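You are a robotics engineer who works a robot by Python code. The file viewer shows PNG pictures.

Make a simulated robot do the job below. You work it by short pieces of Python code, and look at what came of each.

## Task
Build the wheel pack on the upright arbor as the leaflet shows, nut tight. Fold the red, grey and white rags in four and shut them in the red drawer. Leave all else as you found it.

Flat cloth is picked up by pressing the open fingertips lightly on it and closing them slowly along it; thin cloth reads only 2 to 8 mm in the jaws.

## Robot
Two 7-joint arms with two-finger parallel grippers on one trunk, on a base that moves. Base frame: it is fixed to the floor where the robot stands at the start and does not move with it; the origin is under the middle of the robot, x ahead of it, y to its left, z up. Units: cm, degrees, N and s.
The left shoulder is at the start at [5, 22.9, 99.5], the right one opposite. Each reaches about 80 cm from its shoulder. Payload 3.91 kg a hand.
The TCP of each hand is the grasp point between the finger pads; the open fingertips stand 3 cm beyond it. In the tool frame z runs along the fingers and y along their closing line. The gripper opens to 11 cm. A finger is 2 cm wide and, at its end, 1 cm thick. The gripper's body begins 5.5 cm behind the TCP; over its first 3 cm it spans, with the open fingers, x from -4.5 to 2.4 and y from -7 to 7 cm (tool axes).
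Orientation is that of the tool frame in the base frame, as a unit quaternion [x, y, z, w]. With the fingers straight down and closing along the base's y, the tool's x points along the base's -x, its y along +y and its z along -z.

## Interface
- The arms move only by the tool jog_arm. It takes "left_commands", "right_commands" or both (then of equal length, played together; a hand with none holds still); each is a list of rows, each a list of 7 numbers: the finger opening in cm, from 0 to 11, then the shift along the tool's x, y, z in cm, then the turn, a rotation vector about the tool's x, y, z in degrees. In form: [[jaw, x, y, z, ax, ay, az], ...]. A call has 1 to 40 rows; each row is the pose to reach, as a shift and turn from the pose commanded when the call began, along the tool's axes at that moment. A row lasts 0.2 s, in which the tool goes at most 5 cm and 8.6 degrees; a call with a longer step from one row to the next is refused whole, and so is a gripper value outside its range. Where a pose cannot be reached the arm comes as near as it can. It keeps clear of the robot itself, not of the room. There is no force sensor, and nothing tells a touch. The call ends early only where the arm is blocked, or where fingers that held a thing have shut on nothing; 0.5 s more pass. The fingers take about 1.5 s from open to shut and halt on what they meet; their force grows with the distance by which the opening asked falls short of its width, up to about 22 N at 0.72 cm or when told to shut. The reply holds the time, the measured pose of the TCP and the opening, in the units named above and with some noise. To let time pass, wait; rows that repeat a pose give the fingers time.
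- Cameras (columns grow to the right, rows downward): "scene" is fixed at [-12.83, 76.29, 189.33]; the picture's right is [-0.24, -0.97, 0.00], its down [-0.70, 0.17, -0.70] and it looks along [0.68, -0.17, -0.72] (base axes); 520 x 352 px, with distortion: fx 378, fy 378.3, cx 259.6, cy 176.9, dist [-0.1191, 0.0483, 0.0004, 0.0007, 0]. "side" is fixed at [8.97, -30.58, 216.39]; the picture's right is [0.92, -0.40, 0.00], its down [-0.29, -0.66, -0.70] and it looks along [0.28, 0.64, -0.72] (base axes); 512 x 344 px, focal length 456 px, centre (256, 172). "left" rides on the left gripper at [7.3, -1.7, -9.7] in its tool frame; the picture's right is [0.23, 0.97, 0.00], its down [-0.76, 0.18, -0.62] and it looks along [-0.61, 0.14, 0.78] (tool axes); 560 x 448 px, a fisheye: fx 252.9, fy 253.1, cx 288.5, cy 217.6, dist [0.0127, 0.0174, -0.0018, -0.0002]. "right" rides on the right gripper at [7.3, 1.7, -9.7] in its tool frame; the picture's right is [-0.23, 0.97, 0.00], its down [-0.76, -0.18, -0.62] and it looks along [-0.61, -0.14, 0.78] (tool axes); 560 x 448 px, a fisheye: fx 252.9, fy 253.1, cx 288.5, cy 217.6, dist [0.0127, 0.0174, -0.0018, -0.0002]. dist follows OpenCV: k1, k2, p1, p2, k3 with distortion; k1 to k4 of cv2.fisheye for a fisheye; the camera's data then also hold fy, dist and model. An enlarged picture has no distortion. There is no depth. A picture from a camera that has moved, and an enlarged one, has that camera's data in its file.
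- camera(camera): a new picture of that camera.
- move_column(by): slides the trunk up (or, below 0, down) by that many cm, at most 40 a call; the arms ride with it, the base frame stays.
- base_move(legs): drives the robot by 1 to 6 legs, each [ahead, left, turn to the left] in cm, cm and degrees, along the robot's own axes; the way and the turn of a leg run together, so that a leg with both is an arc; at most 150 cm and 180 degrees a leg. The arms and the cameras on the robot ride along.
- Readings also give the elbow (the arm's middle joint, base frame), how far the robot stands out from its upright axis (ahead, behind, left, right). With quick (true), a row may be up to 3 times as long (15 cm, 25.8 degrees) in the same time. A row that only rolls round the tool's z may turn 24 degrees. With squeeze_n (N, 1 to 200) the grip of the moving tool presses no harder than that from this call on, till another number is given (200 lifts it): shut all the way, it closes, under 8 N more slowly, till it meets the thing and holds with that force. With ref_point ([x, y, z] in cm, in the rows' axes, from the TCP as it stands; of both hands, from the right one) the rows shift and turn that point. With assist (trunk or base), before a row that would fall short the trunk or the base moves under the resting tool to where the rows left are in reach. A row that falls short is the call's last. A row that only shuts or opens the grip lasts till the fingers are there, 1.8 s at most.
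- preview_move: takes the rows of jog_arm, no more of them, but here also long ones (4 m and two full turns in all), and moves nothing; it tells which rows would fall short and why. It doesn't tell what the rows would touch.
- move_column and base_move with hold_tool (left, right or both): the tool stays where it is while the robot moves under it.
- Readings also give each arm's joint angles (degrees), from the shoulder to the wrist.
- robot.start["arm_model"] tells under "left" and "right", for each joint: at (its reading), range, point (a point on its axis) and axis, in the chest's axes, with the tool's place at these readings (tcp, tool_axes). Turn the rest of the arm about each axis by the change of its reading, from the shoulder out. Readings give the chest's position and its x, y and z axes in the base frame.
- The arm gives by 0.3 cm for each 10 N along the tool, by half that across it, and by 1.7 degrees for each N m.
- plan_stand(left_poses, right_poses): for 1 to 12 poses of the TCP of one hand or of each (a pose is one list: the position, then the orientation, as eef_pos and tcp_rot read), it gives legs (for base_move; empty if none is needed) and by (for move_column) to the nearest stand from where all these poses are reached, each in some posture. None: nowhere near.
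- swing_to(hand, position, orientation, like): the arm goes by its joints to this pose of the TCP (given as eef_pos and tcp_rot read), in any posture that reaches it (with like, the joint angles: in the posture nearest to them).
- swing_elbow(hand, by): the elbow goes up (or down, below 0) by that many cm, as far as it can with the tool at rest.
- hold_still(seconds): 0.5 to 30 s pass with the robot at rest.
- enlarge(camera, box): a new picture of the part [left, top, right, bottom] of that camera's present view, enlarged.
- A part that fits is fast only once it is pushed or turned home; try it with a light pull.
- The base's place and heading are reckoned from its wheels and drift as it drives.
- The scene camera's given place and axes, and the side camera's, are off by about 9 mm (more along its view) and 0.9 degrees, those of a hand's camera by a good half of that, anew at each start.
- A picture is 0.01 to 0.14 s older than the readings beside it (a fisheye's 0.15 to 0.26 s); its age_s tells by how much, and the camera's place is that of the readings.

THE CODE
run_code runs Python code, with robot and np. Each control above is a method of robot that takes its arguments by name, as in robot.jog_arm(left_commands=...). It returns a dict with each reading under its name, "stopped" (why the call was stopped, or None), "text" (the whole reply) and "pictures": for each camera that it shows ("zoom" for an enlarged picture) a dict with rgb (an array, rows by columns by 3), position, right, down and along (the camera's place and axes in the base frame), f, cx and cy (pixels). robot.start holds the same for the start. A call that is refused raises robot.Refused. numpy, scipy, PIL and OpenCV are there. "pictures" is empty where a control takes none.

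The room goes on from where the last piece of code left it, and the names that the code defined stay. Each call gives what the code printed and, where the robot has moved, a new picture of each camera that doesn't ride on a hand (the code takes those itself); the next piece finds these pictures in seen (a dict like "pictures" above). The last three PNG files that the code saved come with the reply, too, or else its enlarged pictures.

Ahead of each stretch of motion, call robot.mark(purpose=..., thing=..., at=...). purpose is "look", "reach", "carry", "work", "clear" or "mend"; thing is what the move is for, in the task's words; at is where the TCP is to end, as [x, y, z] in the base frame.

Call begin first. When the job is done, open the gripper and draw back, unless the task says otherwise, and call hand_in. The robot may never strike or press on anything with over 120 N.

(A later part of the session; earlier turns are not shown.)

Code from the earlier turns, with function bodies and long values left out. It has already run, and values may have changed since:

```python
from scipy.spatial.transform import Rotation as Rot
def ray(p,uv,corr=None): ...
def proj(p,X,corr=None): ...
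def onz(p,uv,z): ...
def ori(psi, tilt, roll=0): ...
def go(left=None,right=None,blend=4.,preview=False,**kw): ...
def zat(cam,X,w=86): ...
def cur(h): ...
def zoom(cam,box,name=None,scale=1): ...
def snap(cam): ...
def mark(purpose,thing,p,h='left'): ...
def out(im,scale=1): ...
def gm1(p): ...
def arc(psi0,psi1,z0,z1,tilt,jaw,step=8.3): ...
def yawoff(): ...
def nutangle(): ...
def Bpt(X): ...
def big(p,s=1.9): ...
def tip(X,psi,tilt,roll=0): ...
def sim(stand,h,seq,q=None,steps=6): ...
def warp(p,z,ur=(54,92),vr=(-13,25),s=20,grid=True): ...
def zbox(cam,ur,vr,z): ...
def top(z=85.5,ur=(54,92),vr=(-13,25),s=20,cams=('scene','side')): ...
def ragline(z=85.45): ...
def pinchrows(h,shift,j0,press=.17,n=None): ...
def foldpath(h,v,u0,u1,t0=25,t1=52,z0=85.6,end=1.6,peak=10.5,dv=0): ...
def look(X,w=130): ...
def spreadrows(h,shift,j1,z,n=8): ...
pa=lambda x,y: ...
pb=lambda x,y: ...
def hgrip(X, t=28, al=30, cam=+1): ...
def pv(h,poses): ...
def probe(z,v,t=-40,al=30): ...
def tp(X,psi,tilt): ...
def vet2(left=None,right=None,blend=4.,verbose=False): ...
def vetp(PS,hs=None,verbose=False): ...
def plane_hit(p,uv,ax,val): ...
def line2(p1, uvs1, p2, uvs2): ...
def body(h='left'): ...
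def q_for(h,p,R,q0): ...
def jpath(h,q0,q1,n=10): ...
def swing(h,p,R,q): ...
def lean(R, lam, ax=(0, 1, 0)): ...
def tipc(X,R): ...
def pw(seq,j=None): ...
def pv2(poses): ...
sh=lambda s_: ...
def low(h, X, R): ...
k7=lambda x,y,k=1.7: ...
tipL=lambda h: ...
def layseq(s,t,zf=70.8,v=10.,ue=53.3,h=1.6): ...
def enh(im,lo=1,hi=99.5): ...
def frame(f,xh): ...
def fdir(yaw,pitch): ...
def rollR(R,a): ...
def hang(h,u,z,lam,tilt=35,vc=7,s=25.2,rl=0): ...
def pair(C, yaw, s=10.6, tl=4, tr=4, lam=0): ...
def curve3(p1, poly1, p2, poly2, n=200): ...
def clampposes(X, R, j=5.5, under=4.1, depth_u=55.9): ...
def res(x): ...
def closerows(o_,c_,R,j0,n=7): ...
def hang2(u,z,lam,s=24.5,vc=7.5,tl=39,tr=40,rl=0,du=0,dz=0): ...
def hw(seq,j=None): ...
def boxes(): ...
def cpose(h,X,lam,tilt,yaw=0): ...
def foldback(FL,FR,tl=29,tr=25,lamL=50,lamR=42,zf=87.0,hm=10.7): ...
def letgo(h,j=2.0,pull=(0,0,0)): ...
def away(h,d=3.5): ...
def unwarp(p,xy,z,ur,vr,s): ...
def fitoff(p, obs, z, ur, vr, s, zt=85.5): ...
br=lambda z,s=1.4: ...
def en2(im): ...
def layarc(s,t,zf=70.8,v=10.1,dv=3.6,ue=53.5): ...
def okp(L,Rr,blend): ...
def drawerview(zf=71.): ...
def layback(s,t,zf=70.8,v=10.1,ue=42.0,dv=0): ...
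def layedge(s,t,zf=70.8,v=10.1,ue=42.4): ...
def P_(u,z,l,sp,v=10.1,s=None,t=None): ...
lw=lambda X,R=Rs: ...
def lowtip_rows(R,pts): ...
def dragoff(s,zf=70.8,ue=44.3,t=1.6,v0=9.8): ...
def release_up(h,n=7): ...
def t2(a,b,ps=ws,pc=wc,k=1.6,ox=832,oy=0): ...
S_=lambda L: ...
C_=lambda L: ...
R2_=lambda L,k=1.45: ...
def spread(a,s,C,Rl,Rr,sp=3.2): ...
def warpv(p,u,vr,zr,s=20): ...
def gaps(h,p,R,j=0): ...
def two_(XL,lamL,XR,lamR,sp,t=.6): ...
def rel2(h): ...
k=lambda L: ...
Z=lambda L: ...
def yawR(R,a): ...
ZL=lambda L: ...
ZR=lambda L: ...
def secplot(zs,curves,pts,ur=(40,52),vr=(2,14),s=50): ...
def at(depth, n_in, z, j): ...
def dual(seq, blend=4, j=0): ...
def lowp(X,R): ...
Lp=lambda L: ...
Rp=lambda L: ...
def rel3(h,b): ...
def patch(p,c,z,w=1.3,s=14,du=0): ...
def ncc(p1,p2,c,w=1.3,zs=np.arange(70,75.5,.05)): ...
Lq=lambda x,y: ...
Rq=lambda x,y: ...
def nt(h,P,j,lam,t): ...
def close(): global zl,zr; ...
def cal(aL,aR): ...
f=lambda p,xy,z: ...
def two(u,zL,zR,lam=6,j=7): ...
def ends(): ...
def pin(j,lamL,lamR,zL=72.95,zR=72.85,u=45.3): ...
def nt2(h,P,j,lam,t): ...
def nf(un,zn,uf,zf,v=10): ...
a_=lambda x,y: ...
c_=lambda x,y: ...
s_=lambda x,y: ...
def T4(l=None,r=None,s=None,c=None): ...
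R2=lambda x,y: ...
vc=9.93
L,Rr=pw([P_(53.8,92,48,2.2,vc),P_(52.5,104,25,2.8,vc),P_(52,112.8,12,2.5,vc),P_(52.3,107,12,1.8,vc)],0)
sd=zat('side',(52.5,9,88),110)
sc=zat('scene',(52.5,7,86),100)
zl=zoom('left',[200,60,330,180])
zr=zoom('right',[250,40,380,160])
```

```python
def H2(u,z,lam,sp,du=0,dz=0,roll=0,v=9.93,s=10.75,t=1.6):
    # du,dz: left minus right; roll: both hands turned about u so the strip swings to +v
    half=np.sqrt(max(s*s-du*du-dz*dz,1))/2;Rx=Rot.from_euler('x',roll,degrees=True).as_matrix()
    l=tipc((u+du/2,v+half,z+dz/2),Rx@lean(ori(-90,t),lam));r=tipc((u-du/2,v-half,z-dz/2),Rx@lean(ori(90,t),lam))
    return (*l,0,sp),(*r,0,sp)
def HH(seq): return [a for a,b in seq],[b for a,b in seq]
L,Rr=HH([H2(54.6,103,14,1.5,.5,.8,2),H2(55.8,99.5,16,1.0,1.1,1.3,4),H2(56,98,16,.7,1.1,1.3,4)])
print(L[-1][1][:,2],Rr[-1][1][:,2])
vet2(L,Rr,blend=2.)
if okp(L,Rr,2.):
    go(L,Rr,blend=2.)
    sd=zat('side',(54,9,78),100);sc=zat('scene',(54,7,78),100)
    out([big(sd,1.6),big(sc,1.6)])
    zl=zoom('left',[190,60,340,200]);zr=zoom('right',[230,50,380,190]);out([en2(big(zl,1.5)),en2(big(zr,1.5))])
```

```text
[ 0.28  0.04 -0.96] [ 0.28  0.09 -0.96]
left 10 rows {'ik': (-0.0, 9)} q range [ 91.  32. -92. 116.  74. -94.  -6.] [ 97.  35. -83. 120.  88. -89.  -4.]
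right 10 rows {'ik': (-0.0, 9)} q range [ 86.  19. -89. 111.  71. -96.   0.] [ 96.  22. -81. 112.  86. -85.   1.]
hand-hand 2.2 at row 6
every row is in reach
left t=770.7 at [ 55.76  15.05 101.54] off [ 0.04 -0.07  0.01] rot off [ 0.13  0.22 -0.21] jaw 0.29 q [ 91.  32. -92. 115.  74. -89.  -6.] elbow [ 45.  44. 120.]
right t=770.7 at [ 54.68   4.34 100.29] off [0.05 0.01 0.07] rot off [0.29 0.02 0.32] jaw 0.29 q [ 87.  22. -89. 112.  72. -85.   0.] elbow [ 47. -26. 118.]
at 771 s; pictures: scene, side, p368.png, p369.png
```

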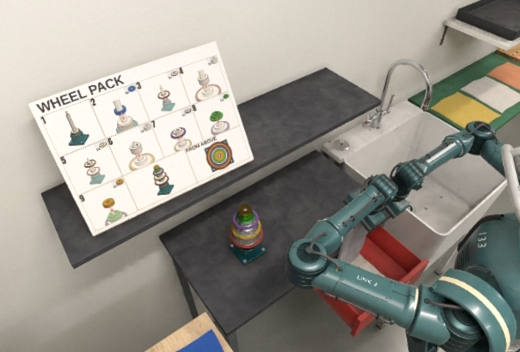

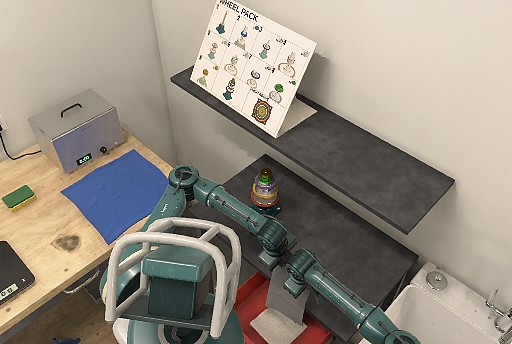

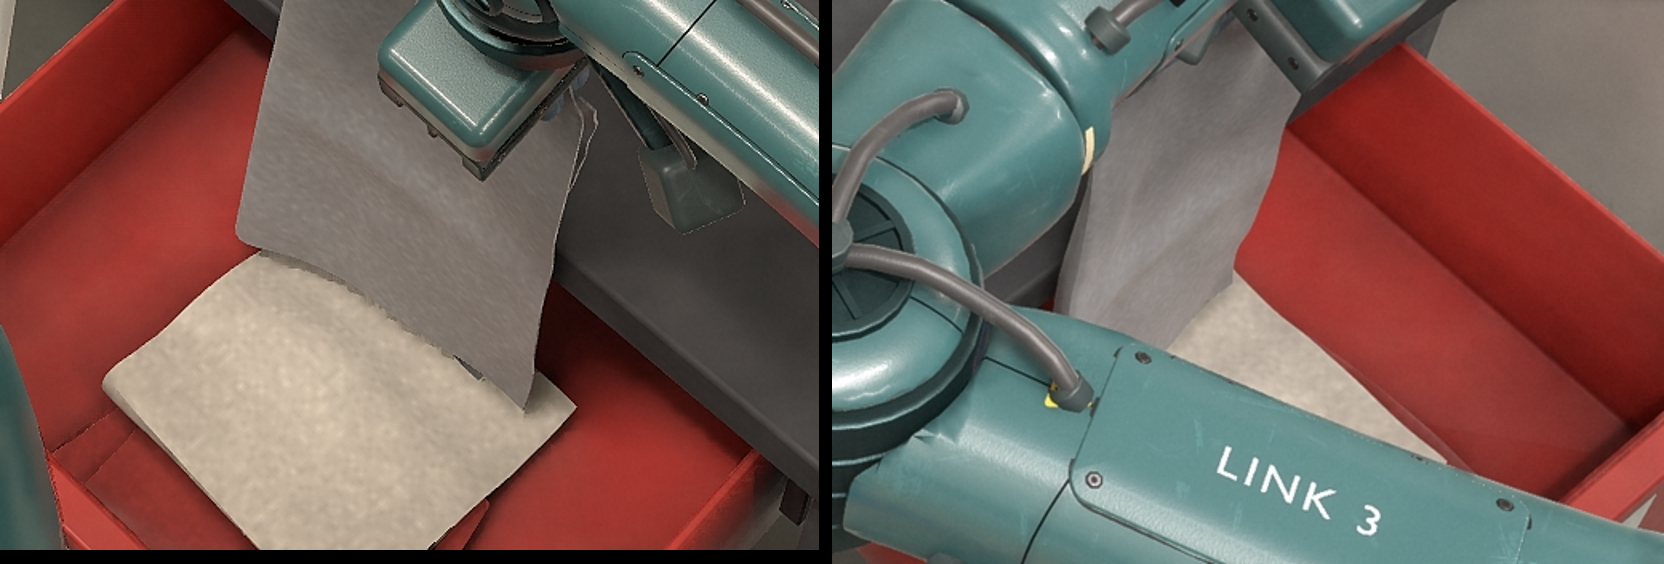

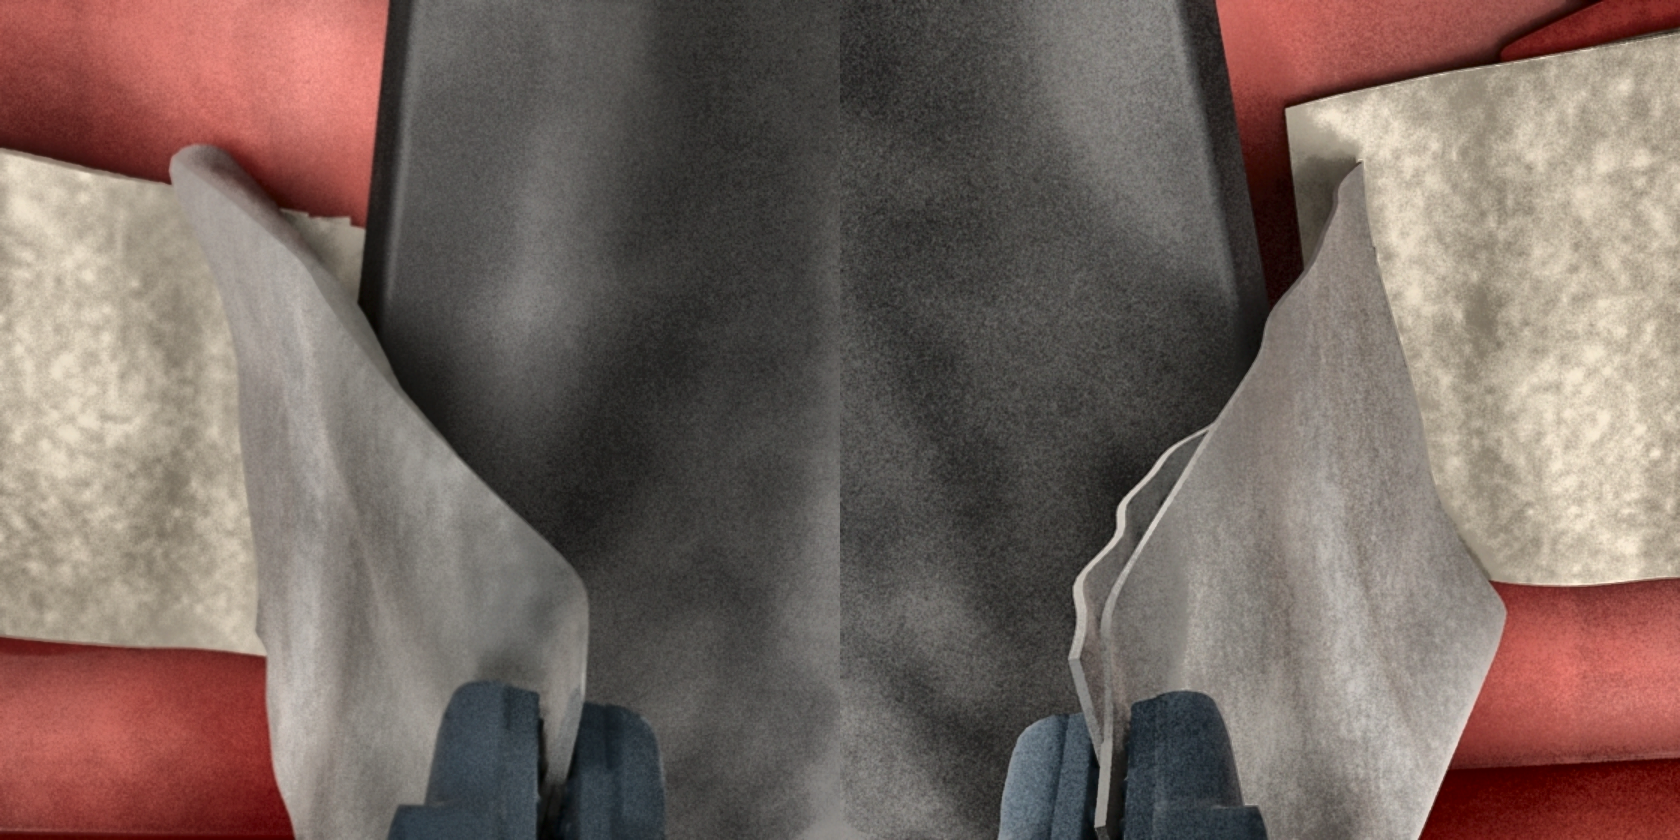

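```python
print('botR',T4(None,(1362,160),(525,410),(1231,284)),T4((257,633),(1362,160),(525,410)))
print('botL',T4((175,170),(1505,610),(240,240)))
print('far layer corner', T4(None,(1377,252),(481,378)), [onz(sd,S_([(481,378)])[0],z).round(1) for z in(71.5,72,72.5,73)])
z4=zoom('side',[262,300,312,334]);out(en2(big(z4,2.5)))
```

```text
botR (array([55.93,  4.1 , 72.36]), array([0.13, 0.03, 0.11])) (array([56.14,  4.17, 72.02]), array([0.12, 0.06, 0.09]))
botL (array([53.19, 17.36, 72.56]), array([0.2 , 0.25, 0.06]))
far layer corner (array([56.02,  6.48, 71.63]), array([0.06, 0.06])) [array([56.1,  6.4, 71.5]), array([55.9,  6.3, 72. ]), array([55.7,  6.2, 72.5]), array([55.4,  6.1, 73. ])]
at 771 s; pictures: p370.png
```

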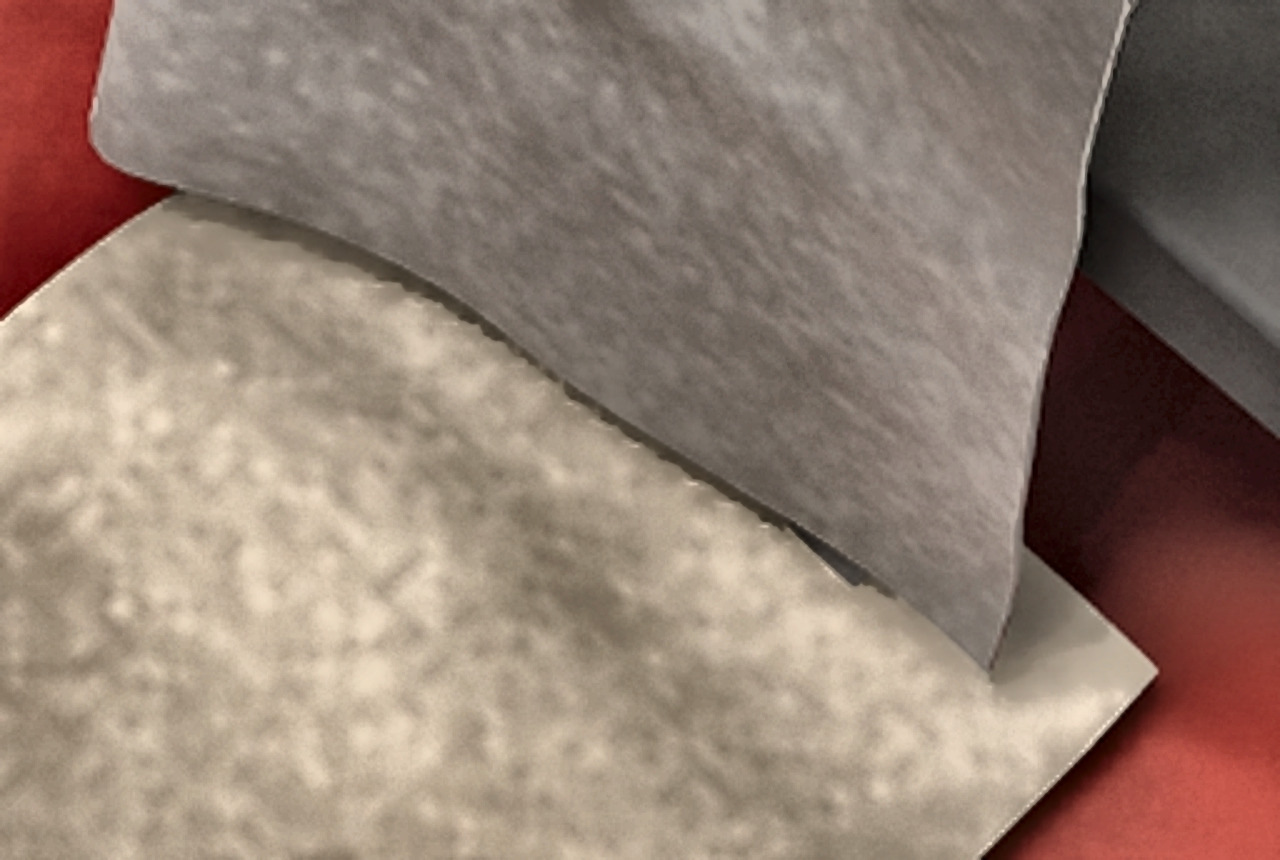

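```python
L,Rr=HH([H2(54.6,96.7,16,.9,1.0,1.5,4,10.1),H2(50.8,95.3,13,1.6,.4,1.5,4,10.4),H2(46.4,92,7,1.8,0,1.4,3,10.6),H2(42.3,87.4,0,1.5,-.2,1.3,2,10.7)])
vet2(L,Rr,blend=2.5)
if okp(L,Rr,2.5):
    go(L,Rr,blend=2.5)
    sd=zat('side',(50,9,75),100);sc=zat('scene',(50,7,75),100)
    out([big(sd,1.6),big(sc,1.6)])
    pl=snap('left');pr=snap('right');out([en2(big(pl,1.5)),en2(big(pr,1.5))])
```

```text
left 13 rows {'ik': (-0.0, 12)} q range [  77.   33. -100.  117.   71.  -90.   -5.] [ 91.  36. -92. 129.  73. -84.   7.]
right 13 rows {'ik': (-0.0, 12)} q range [ 74.  19. -98. 113.  69. -85.   2.] [ 87.  22. -90. 120.  71. -83.  12.]
hand-hand 2.2 at row 0
every row is in reach
left t=774.3 at [42.27 15.95 91.06] off [ 0.07 -0.06  0.01] rot off [ 0.08 -0.1  -0.17] jaw 0.29 q [  77.   35. -100.  129.   71.  -84.    7.] elbow [ 43.  46. 114.]
right t=774.3 at [42.39  5.08 89.72] off [-0.01 -0.1  -0.02] rot off [0.06 0.09 0.04] jaw 0.29 q [ 74.  19. -97. 119.  70. -83.  11.] elbow [ 46. -25. 111.]
at 775 s; pictures: scene, side, p371.png, p372.png
```

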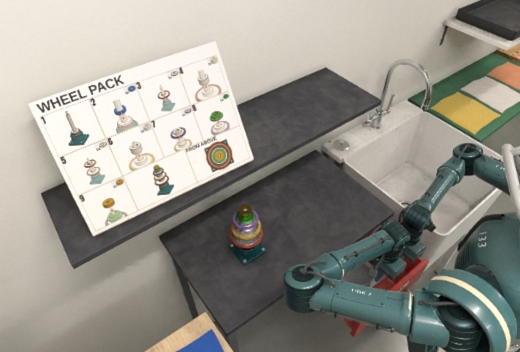

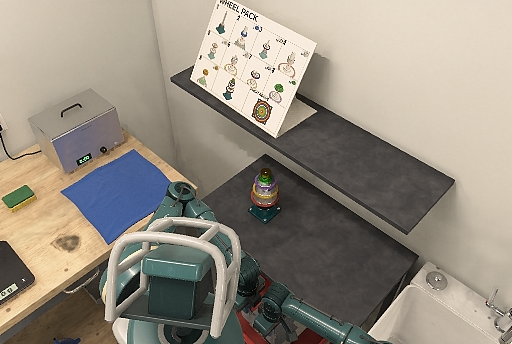

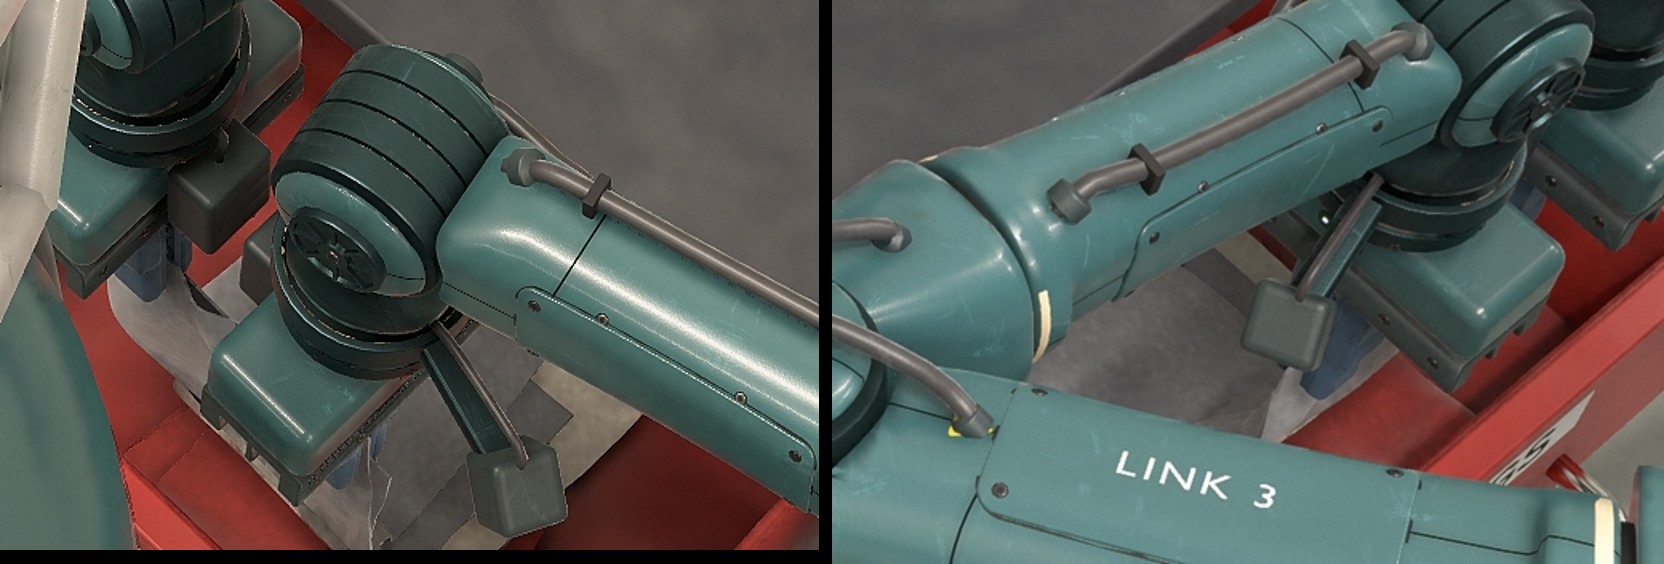

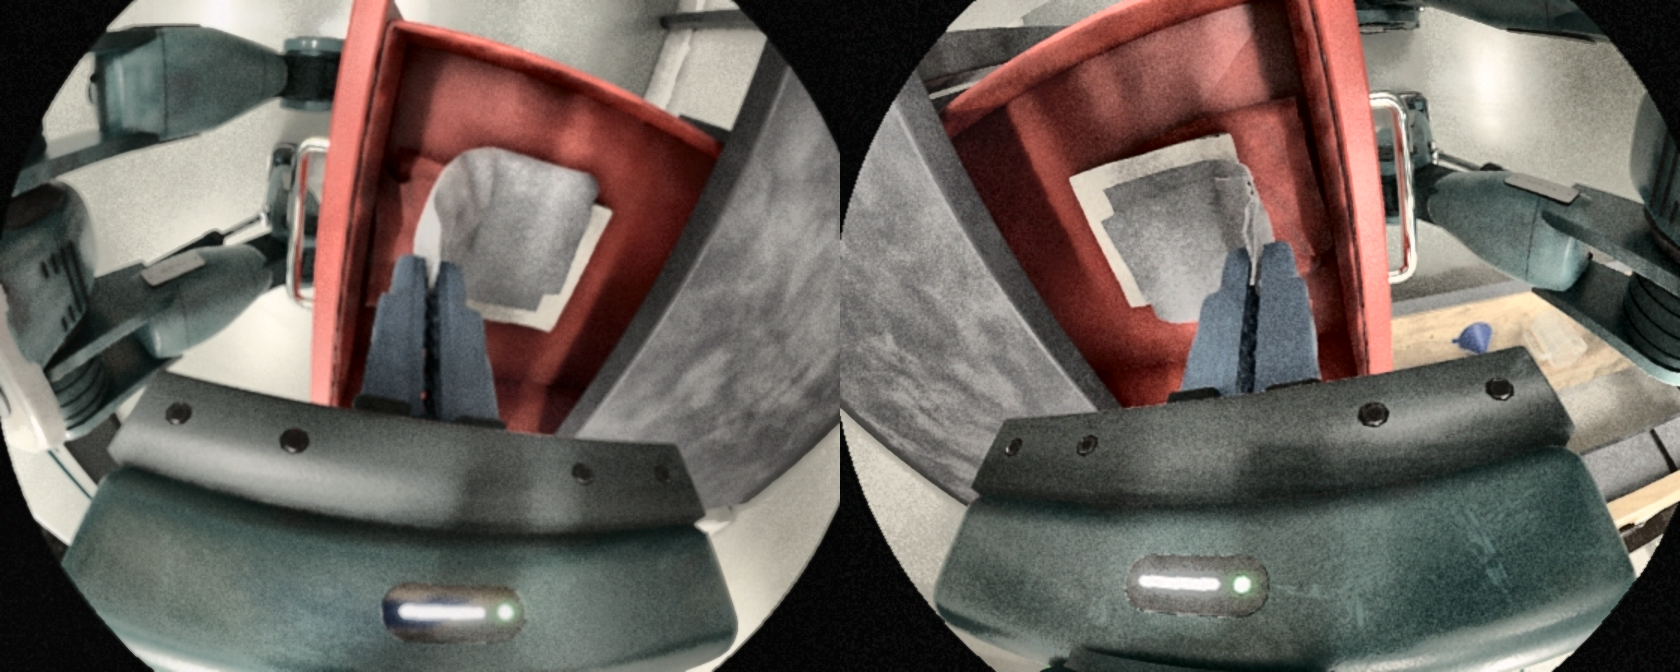

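```python
zl=zoom('left',[255,80,425,240]);zr=zoom('right',[140,70,310,230]);out([en2(big(zl,1.5)),en2(big(zr,1.5))])
ur=(38,60);vr=(-1,22)
out([en2(warp(pl,71.6,ur,vr,34)),en2(warp(pr,71.9,ur,vr,34))])
```

```text
at 775 s; pictures: p373.png, p374.png
```

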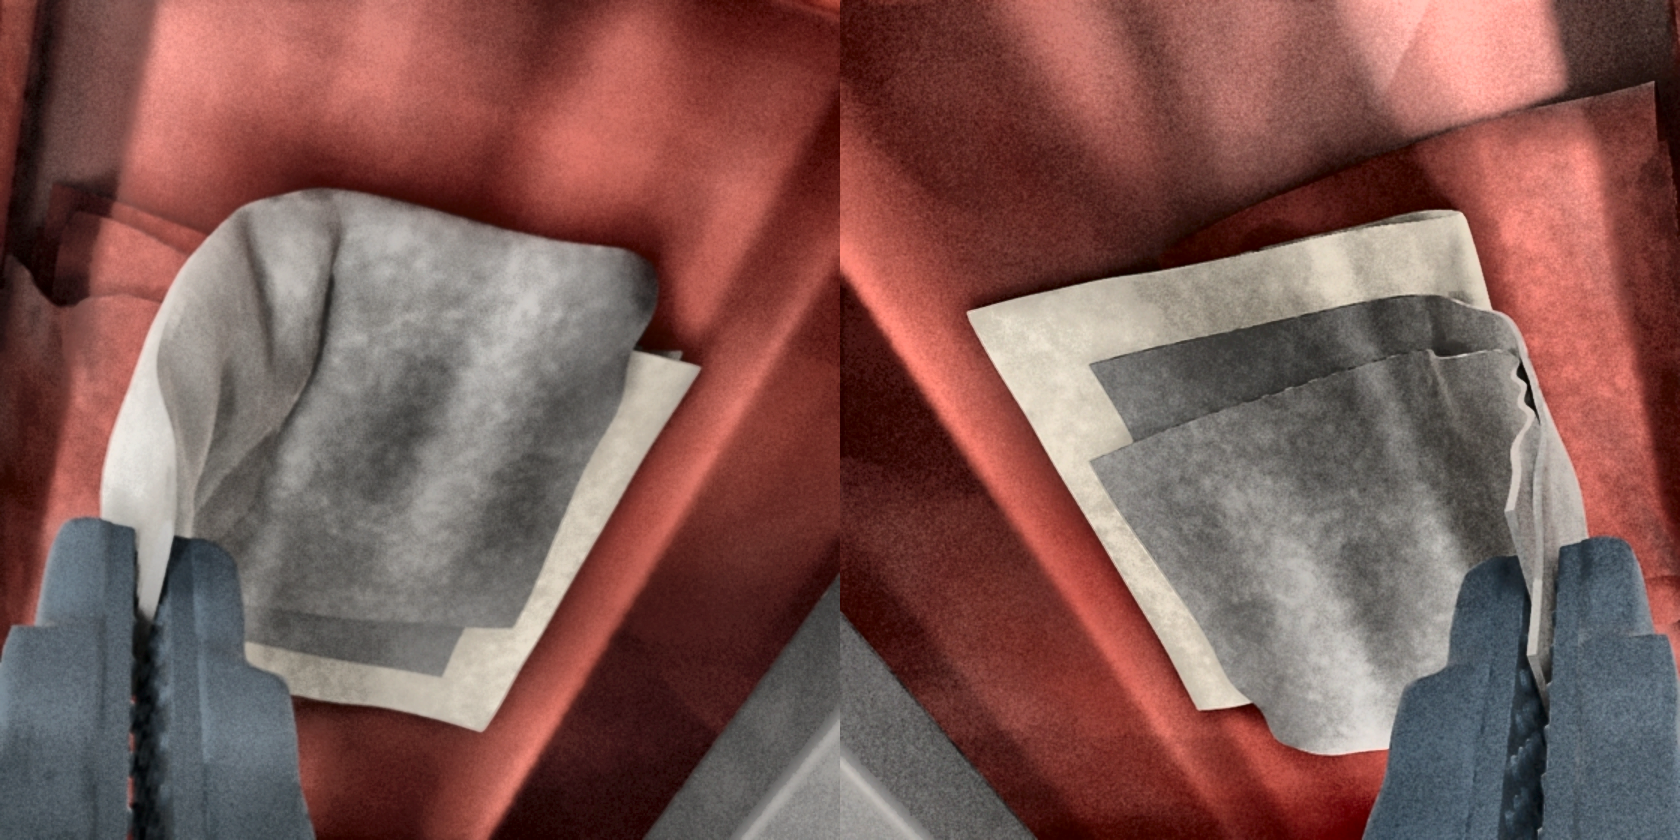

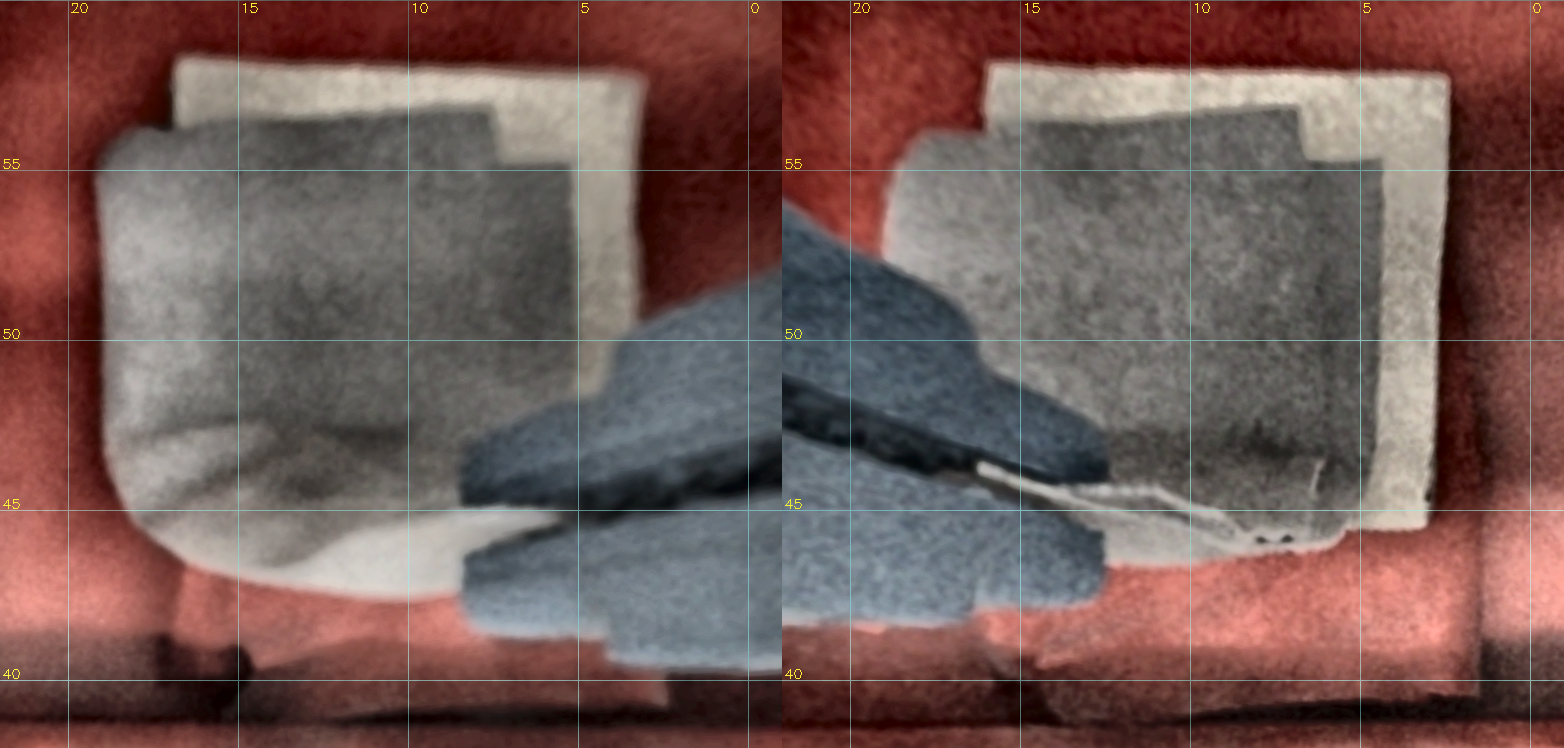

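```python
vv=12.55
seq=[H2(41.2,84.6,-2,1.0,-.2,1.3,1,11.9,t=1.2),H2(45.3,83.2,8,1.5,.4,1.25,0,12.4,t=1.2),H2(49.7,80.0,19,1.6,.9,.9,0,vv,t=1.2),H2(52.6,76.2,26,1.3,1.2,.4,0,vv,t=1.2),H2(53.8,73.8,28,.8,1.3,0,0,vv,t=1.2)]
L,Rr=HH(seq)
vet2(L,Rr,blend=1.5);print(okp(L,Rr,1.5))
for h,w in(('left',L[-1]),('right',Rr[-1])): print(h,w[0]+3*w[1][:,2],gaps(h,w[0],w[1],0))
print(boxes())
```

```text
left 19 rows {'ik': (-0.0, 18), 'table': (1.2, 18), 'front.f': (3.6, 3), 'sideL': (1.4, 18)} q range [  62.   34. -112.  107.   22.  -83.    5.] [  76.   39. -100.  129.   70.  -66.   11.]
right 19 rows {'ik': (-0.0, 18), 'table': (2.5, 18), 'front': (3.7, 18), 'front.f': (2.7, 3), 'sideR': (3.5, 18)} q range [  65.    9. -115.   96.   30.  -83.   11.] [ 73.  18. -98. 118.  69. -73.  19.]
hand-hand 2.1 at row 11
every row is in reach
True
left [54.45 17.89 73.8 ] {'table': np.float64(1.2), 'front': np.float64(5.0), 'sideL': np.float64(1.4), 'sideR': np.float64(18.6)}
right [53.15  7.21 73.8 ] {'table': np.float64(2.5), 'front': np.float64(3.7), 'sideL': np.float64(13.5), 'sideR': np.float64(3.5)}
{'table': ((56.6, -11.4, 82.7), (98, 60.2, 85.3)), 'shelf': ((73.2, -11.8, 121.4), (99, 85, 123.1)), 'front': ((36.6, -6.6, 70.1), (38.2, 26.4, 82.3)), 'sideL': ((38.2, 25.0, 70.1), (66, 25.4, 81.2)), 'sideR': ((38.2, -5.4, 70.1), (66, -5.0, 81.2)), 'sink': ((37, -60, 60), (98, -14.5, 87.3))}
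at 775 s; pictures: scene, side
```

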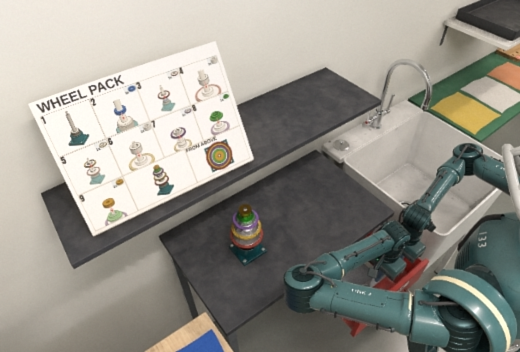

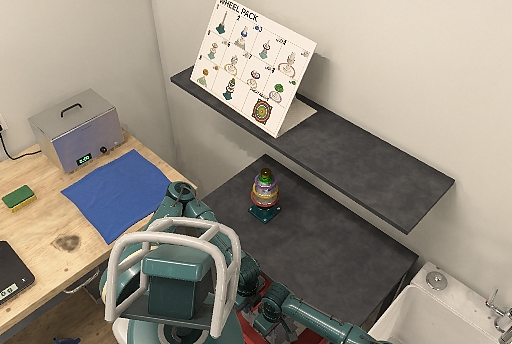

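```python
mark('work','grey rag',L[-1][0],'left')
go(L,Rr,blend=1.5)
pl=snap('left');pr=snap('right');out([en2(big(pl,1.5)),en2(big(pr,1.5))])
zl=zoom('left',[120,60,420,300]);zr=zoom('right',[150,50,450,290]);out([en2(big(zl,1.5)),en2(big(zr,1.5))])
```

```text
left t=778.7 at [53.14 17.96 76.44] off [ 0.1   0.02 -0.01] rot off [-0.12  0.06 -0.02] jaw 0.29 q [  62.   34. -111.  107.   22.  -66.   11.] elbow [ 40.  45. 106.]
right t=778.7 at [51.77  7.16 76.4 ] off [ 0.03  0.   -0.05] rot off [-0.2   0.23  0.29] jaw 0.29 q [  65.    9. -114.   96.   31.  -73.   18.] elbow [ 45. -19. 106.]
at 779 s; pictures: scene, side, p375.png, p376.png
```

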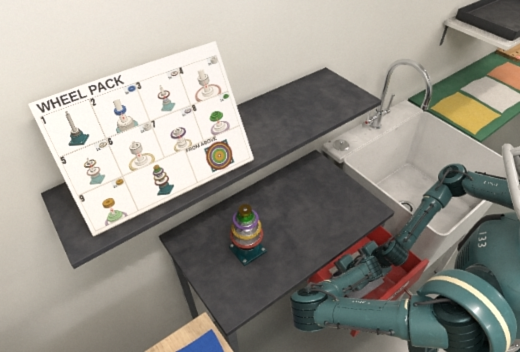

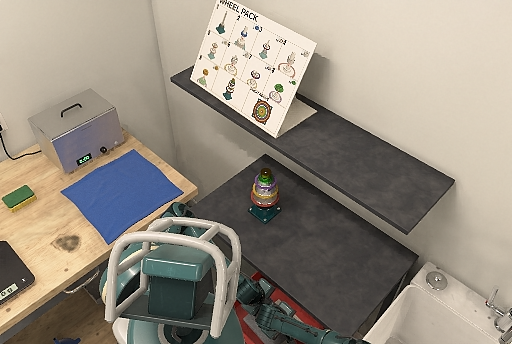

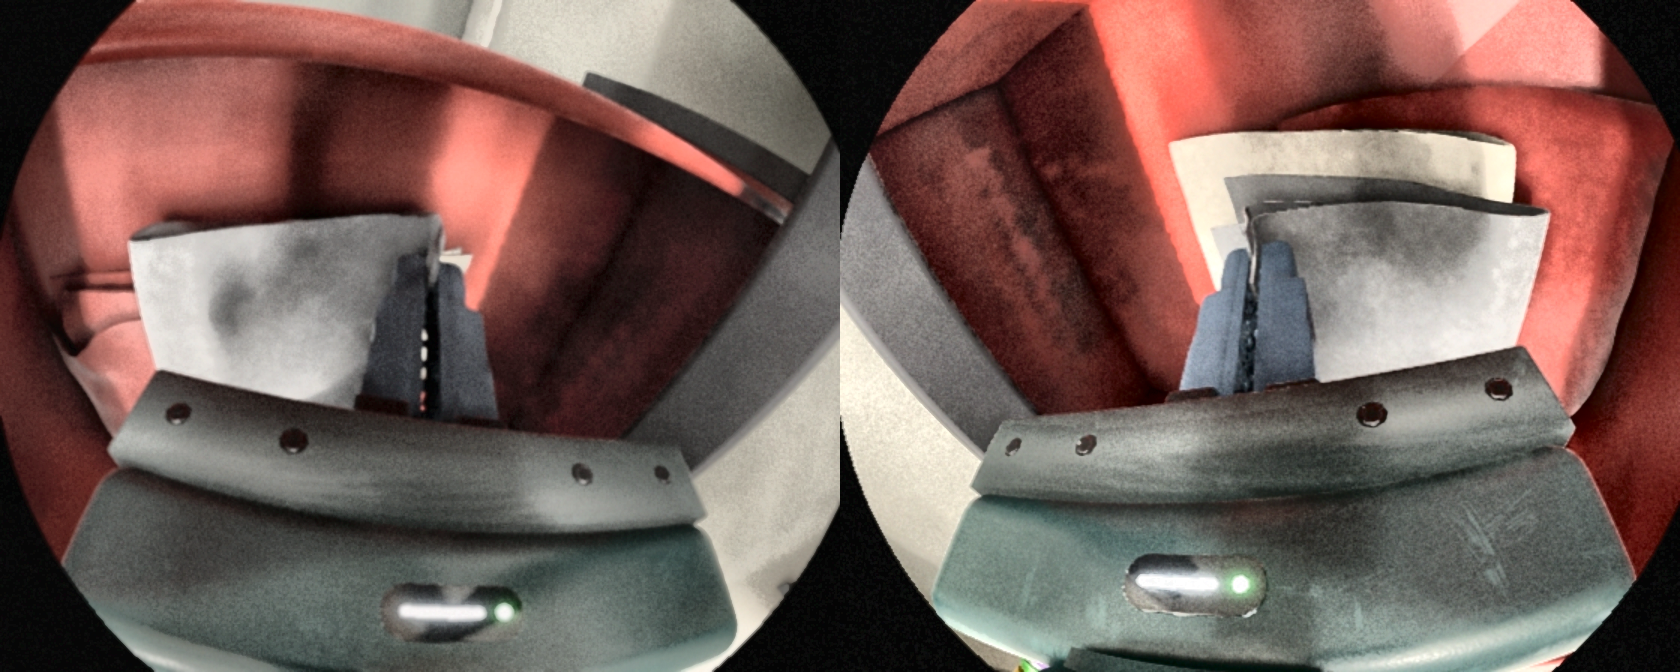

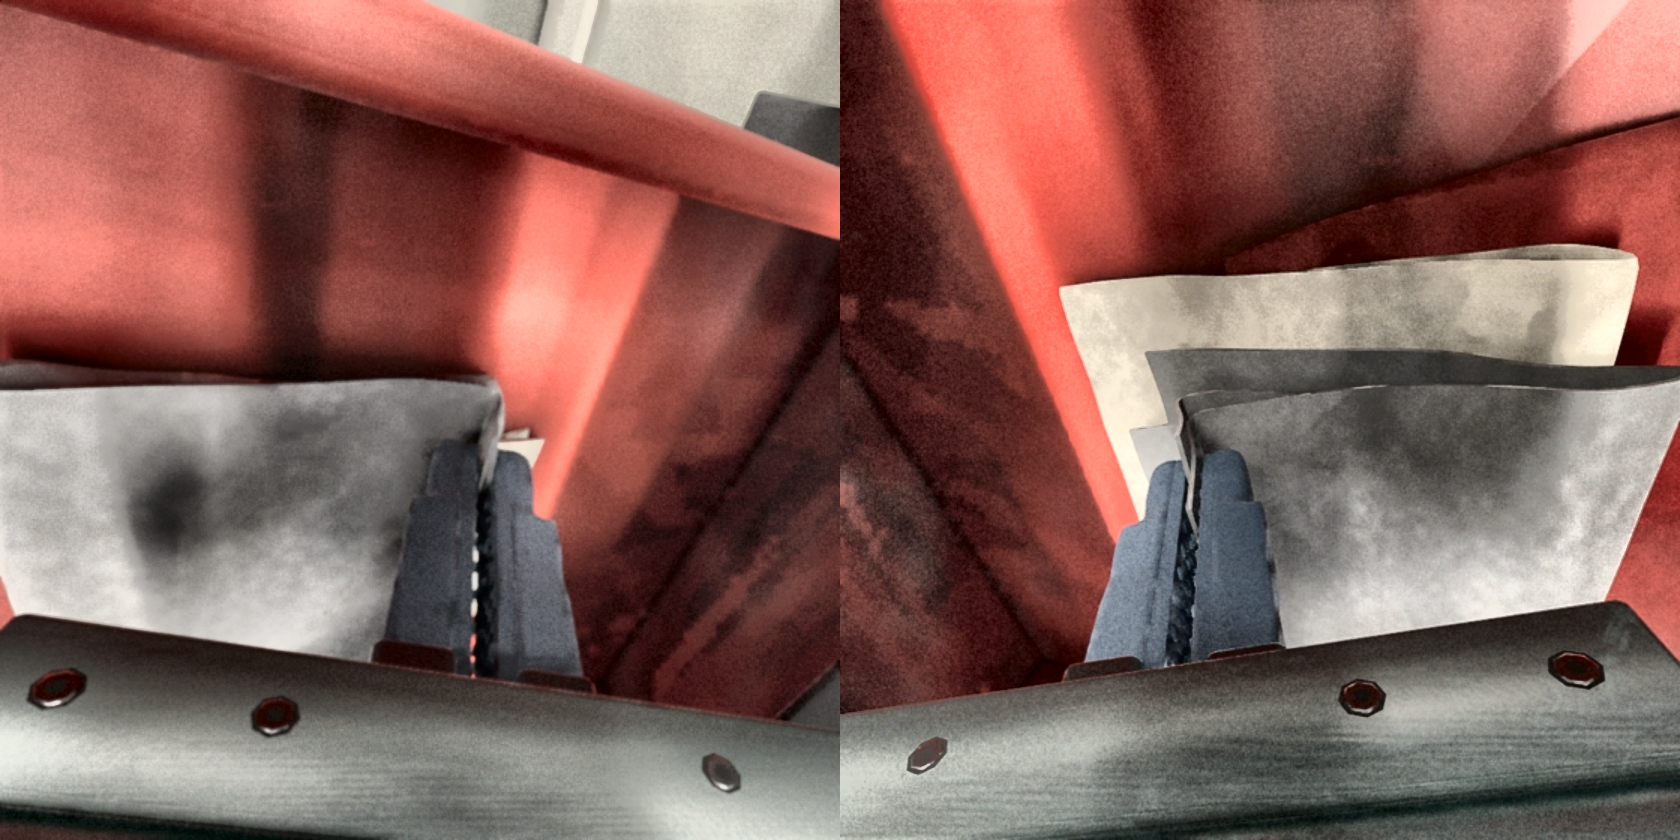

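```python
for z in(72.3,72.8,73.3):
    print(z,'hingeL',onz(pl,Lq(130,240),z).round(1),'hingeR',onz(pr,Rq(1550,210),z).round(1),'white hinge R',onz(pr,Rq(1516,148),z).round(1))
print('lowouter',onz(zr,Rq(1146,351),71.8).round(1),'lowinner',onz(zr,Rq(1131,429),72).round(1),'white',onz(zr,Rq(1060,287),71.3).round(1))
z3=zoom('left',[240,120,330,210]);z2=zoom('right',[225,105,325,205]);out([en2(big(z3,1.5)),en2(big(z2,1.5))])
```

```text
72.3 hingeL [44.3 19.8 72.3] hingeR [43.3  5.  72.3] white hinge R [44.5  3.2 72.3]
72.8 hingeL [44.4 20.  72.8] hingeR [43.4  4.8 72.8] white hinge R [44.6  3.1 72.8]
73.3 hingeL [44.6 20.3 73.3] hingeR [43.5  4.6 73.3] white hinge R [44.6  2.9 73.3]
lowouter [55.4  4.3 71.8] lowinner [56.7  6.6 72. ] white [58.2  2.5 71.3]
at 779 s; pictures: p377.png
```

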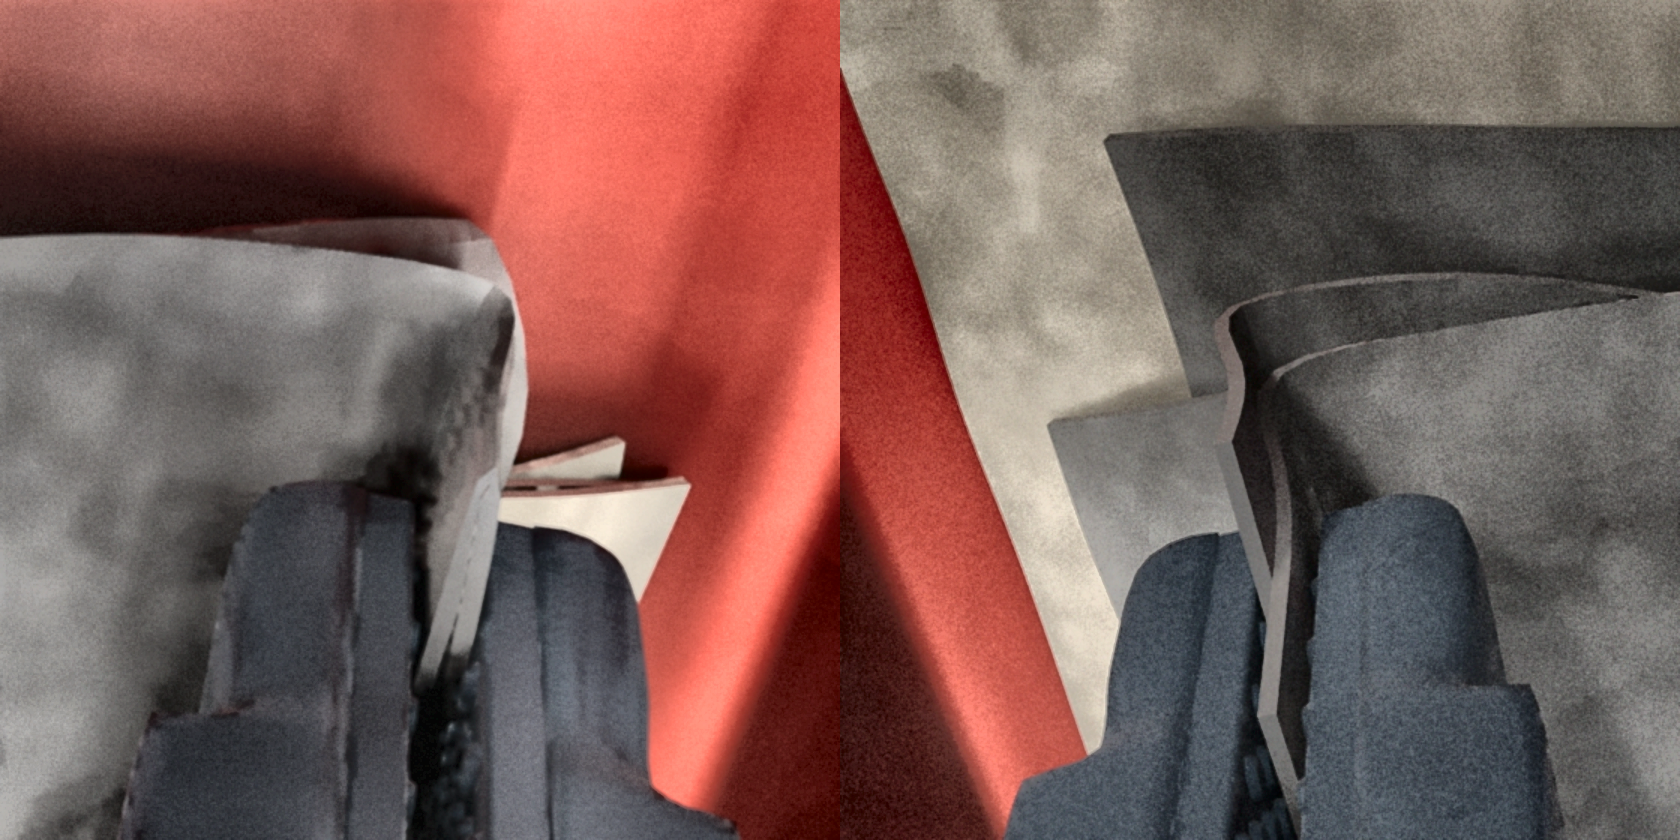

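```python
def onv(p,uv,v):
    o,d=ray(p,uv);d=d[0];return o+d*((v-o[1])/d[1])
def onplane(p,uv,P,n):
    o,d=ray(p,uv);d=d[0];return o+d*(np.dot(P-o,n)/np.dot(d,n))
pR,RR_=cur('right');pL,RL_=cur('left')
for nm,q in(('inner corner',(1228,443)),('outer corner',(1268,715)),('outer in jaw',(1300,800)),('inner in jaw',(1270,600))):
    print(nm,[onv(z2,Rq(*q),v).round(2) for v in(4.5,5,5.5,6,6.5)])
for nm,q in(('inner curl',(1218,328)),('outer curl',(1275,375)),('outer edge',(1450,328)),('inner edge',(1450,275))):
    print(nm,[onz(z2,Rq(*q),z).round(2) for z in(72.3,72.7,73.1,73.5)])
print('--left')
for nm,q in(('top end corner',(488,470)),('curl',(500,290)),('lower end',(490,235)),('lower end b',(525,400))):
    print(nm,[onz(z3,Lq(*q),z).round(2) for z in(71.3,71.8,72.3,72.8,73.3,74,74.6)])
print('white corner L',[onz(z3,Lq(690,487),z).round(2) for z in(70.8,71.3,71.8)])
print(tipL('left'),tipL('right'))
for h,zz,f in(('left',z3,0),('right',z2,840)):
    p,R=cur(h)
    for sx in(1,-1): print(h,(p+3*R[:,2]+sx*R[:,0]).round(2),(proj(zz,p+3*R[:,2]+sx*R[:,0])[0]*1.5+[f,0]).round())
```

```text
inner corner [array([51.71,  4.5 , 76.14]), array([52.41,  5.  , 75.24]), array([53.12,  5.5 , 74.34]), array([53.82,  6.  , 73.44]), array([54.53,  6.5 , 72.54])]
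outer corner [array([50.1 ,  4.5 , 78.45]), array([50.62,  5.  , 77.81]), array([51.14,  5.5 , 77.18]), array([51.66,  6.  , 76.55]), array([52.18,  6.5 , 75.91])]
outer in jaw [array([49.65,  4.5 , 78.96]), array([50.11,  5.  , 78.39]), array([50.58,  5.5 , 77.82]), array([51.05,  6.  , 77.25]), array([51.51,  6.5 , 76.67])]
inner in jaw [array([50.59,  4.5 , 77.59]), array([51.17,  5.  , 76.86]), array([51.74,  5.5 , 76.12]), array([52.32,  6.  , 75.39]), array([52.9 ,  6.5 , 74.66])]
inner curl [array([54.5 ,  5.65, 72.3 ]), array([54.19,  5.47, 72.7 ]), array([53.89,  5.28, 73.1 ]), array([53.58,  5.09, 73.5 ])]
outer curl [array([54.09,  6.04, 72.3 ]), array([53.8 ,  5.84, 72.7 ]), array([53.5 ,  5.63, 73.1 ]), array([53.21,  5.43, 73.5 ])]
outer edge [array([52.47,  5.66, 72.3 ]), array([52.24,  5.47, 72.7 ]), array([52.  ,  5.28, 73.1 ]), array([51.76,  5.09, 73.5 ])]
inner edge [array([52.39,  5.26, 72.3 ]), array([52.15,  5.09, 72.7 ]), array([51.92,  4.91, 73.1 ]), array([51.69,  4.74, 73.5 ])]
--left
top end corner [array([56.65, 17.46, 71.3 ]), array([56.28, 17.78, 71.8 ]), array([55.92, 18.1 , 72.3 ]), array([55.55, 18.43, 72.8 ]), array([55.19, 18.75, 73.3 ]), array([54.68, 19.2 , 74.  ]), array([54.24, 19.59, 74.6 ])]
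curl [array([56.33, 18.98, 71.3 ]), array([55.97, 19.25, 71.8 ]), array([55.62, 19.51, 72.3 ]), array([55.27, 19.77, 72.8 ]), array([54.92, 20.03, 73.3 ]), array([54.43, 20.4 , 74.  ]), array([54.01, 20.72, 74.6 ])]
lower end [array([56.12, 19.41, 71.3 ]), array([55.78, 19.66, 71.8 ]), array([55.44, 19.9 , 72.3 ]), array([55.09, 20.15, 72.8 ]), array([54.75, 20.39, 73.3 ]), array([54.27, 20.74, 74.  ]), array([53.86, 21.03, 74.6 ])]
lower end b [array([56.81, 18.06, 71.3 ]), array([56.44, 18.36, 71.8 ]), array([56.07, 18.66, 72.3 ]), array([55.7 , 18.96, 72.8 ]), array([55.33, 19.26, 73.3 ]), array([54.81, 19.68, 74.  ]), array([54.37, 20.04, 74.6 ])]
white corner L [array([59.15, 16.84, 70.8 ]), array([58.7 , 17.17, 71.3 ]), array([58.26, 17.51, 71.8 ])]
[54.45 17.89 73.8 ] [53.15  7.21 73.8 ]
left [54.46 18.89 73.78] [429. 498.]
left [54.44 16.89 73.82] [365. 755.]
right [53.16  6.21 73.78] [1289.  496.]
right [53.14  8.21 73.82] [1352.  731.]
at 779 s; pictures: none, as the robot has not moved
```

```python
seq=[H2(52.4,76.4,26,1.3,1.2,.4,0,12.55,t=1.2),H2(49.2,80.0,18,1.7,.9,.9,0,12.5,t=1.2),H2(44.8,82.9,7,1.7,.3,1.2,0,12.3,t=1.2),H2(41.2,83.7,-2,1.0,-.2,1.0,0,12.1,t=1.2),
     H2(44.6,82.5,8,1.3,.2,1.0,0,12.4,t=1.2),H2(48.5,79.5,19,1.6,.5,.7,0,12.6,t=1.2),H2(50.9,76.2,26,1.3,.75,.3,0,12.65,t=1.2),H2(51.95,73.8,28,.8,.8,0,0,12.65,t=1.2)]
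L,Rr=HH(seq)
vet2(L,Rr,blend=1.)
if okp(L,Rr,1.):
    mark('mend','grey rag',L[-1][0],'left')
    go(L,Rr,blend=1.)
    pl=snap('left');pr=snap('right');out([en2(big(pl,1.5)),en2(big(pr,1.5))])
    z3=zoom('left',[240,120,330,210]);z2=zoom('right',[225,105,325,205]);out([en2(big(z3,1.5)),en2(big(z2,1.5))])
```

```text
left 30 rows {'ik': (-0.0, 29), 'table': (1.5, 0), 'front': (3.0, 29), 'front.f': (2.6, 14), 'sideL': (1.5, 29)} q range [  61.   35. -112.  110.   20.  -79.    4.] [  72.   39. -103.  128.   64.  -67.   13.]
right 30 rows {'ik': (-0.0, 29), 'table': (2.8, 0), 'front': (2.2, 29), 'front.f': (2.2, 14), 'sideR': (3.6, 29)} q range [  64.    8. -115.   98.   29.  -83.   12.] [  71.   14. -100.  113.   67.  -74.   21.]
hand-hand 2.1 at row 4
every row is in reach
left t=785.1 at [51.04 18.09 76.51] off [0.1  0.02 0.06] rot off [-0.12  0.32 -0.12] jaw 0.29 q [  61.   35. -113.  111.   20.  -68.   14.] elbow [ 40.  46. 106.]
right t=785.1 at [50.15  7.14 76.46] off [ 0.   -0.09  0.01] rot off [-0.03  0.04  0.17] jaw 0.29 q [  65.    8. -116.   98.   30.  -74.   22.] elbow [ 45. -19. 106.]
at 785 s; pictures: scene, side, p378.png, p379.png
```

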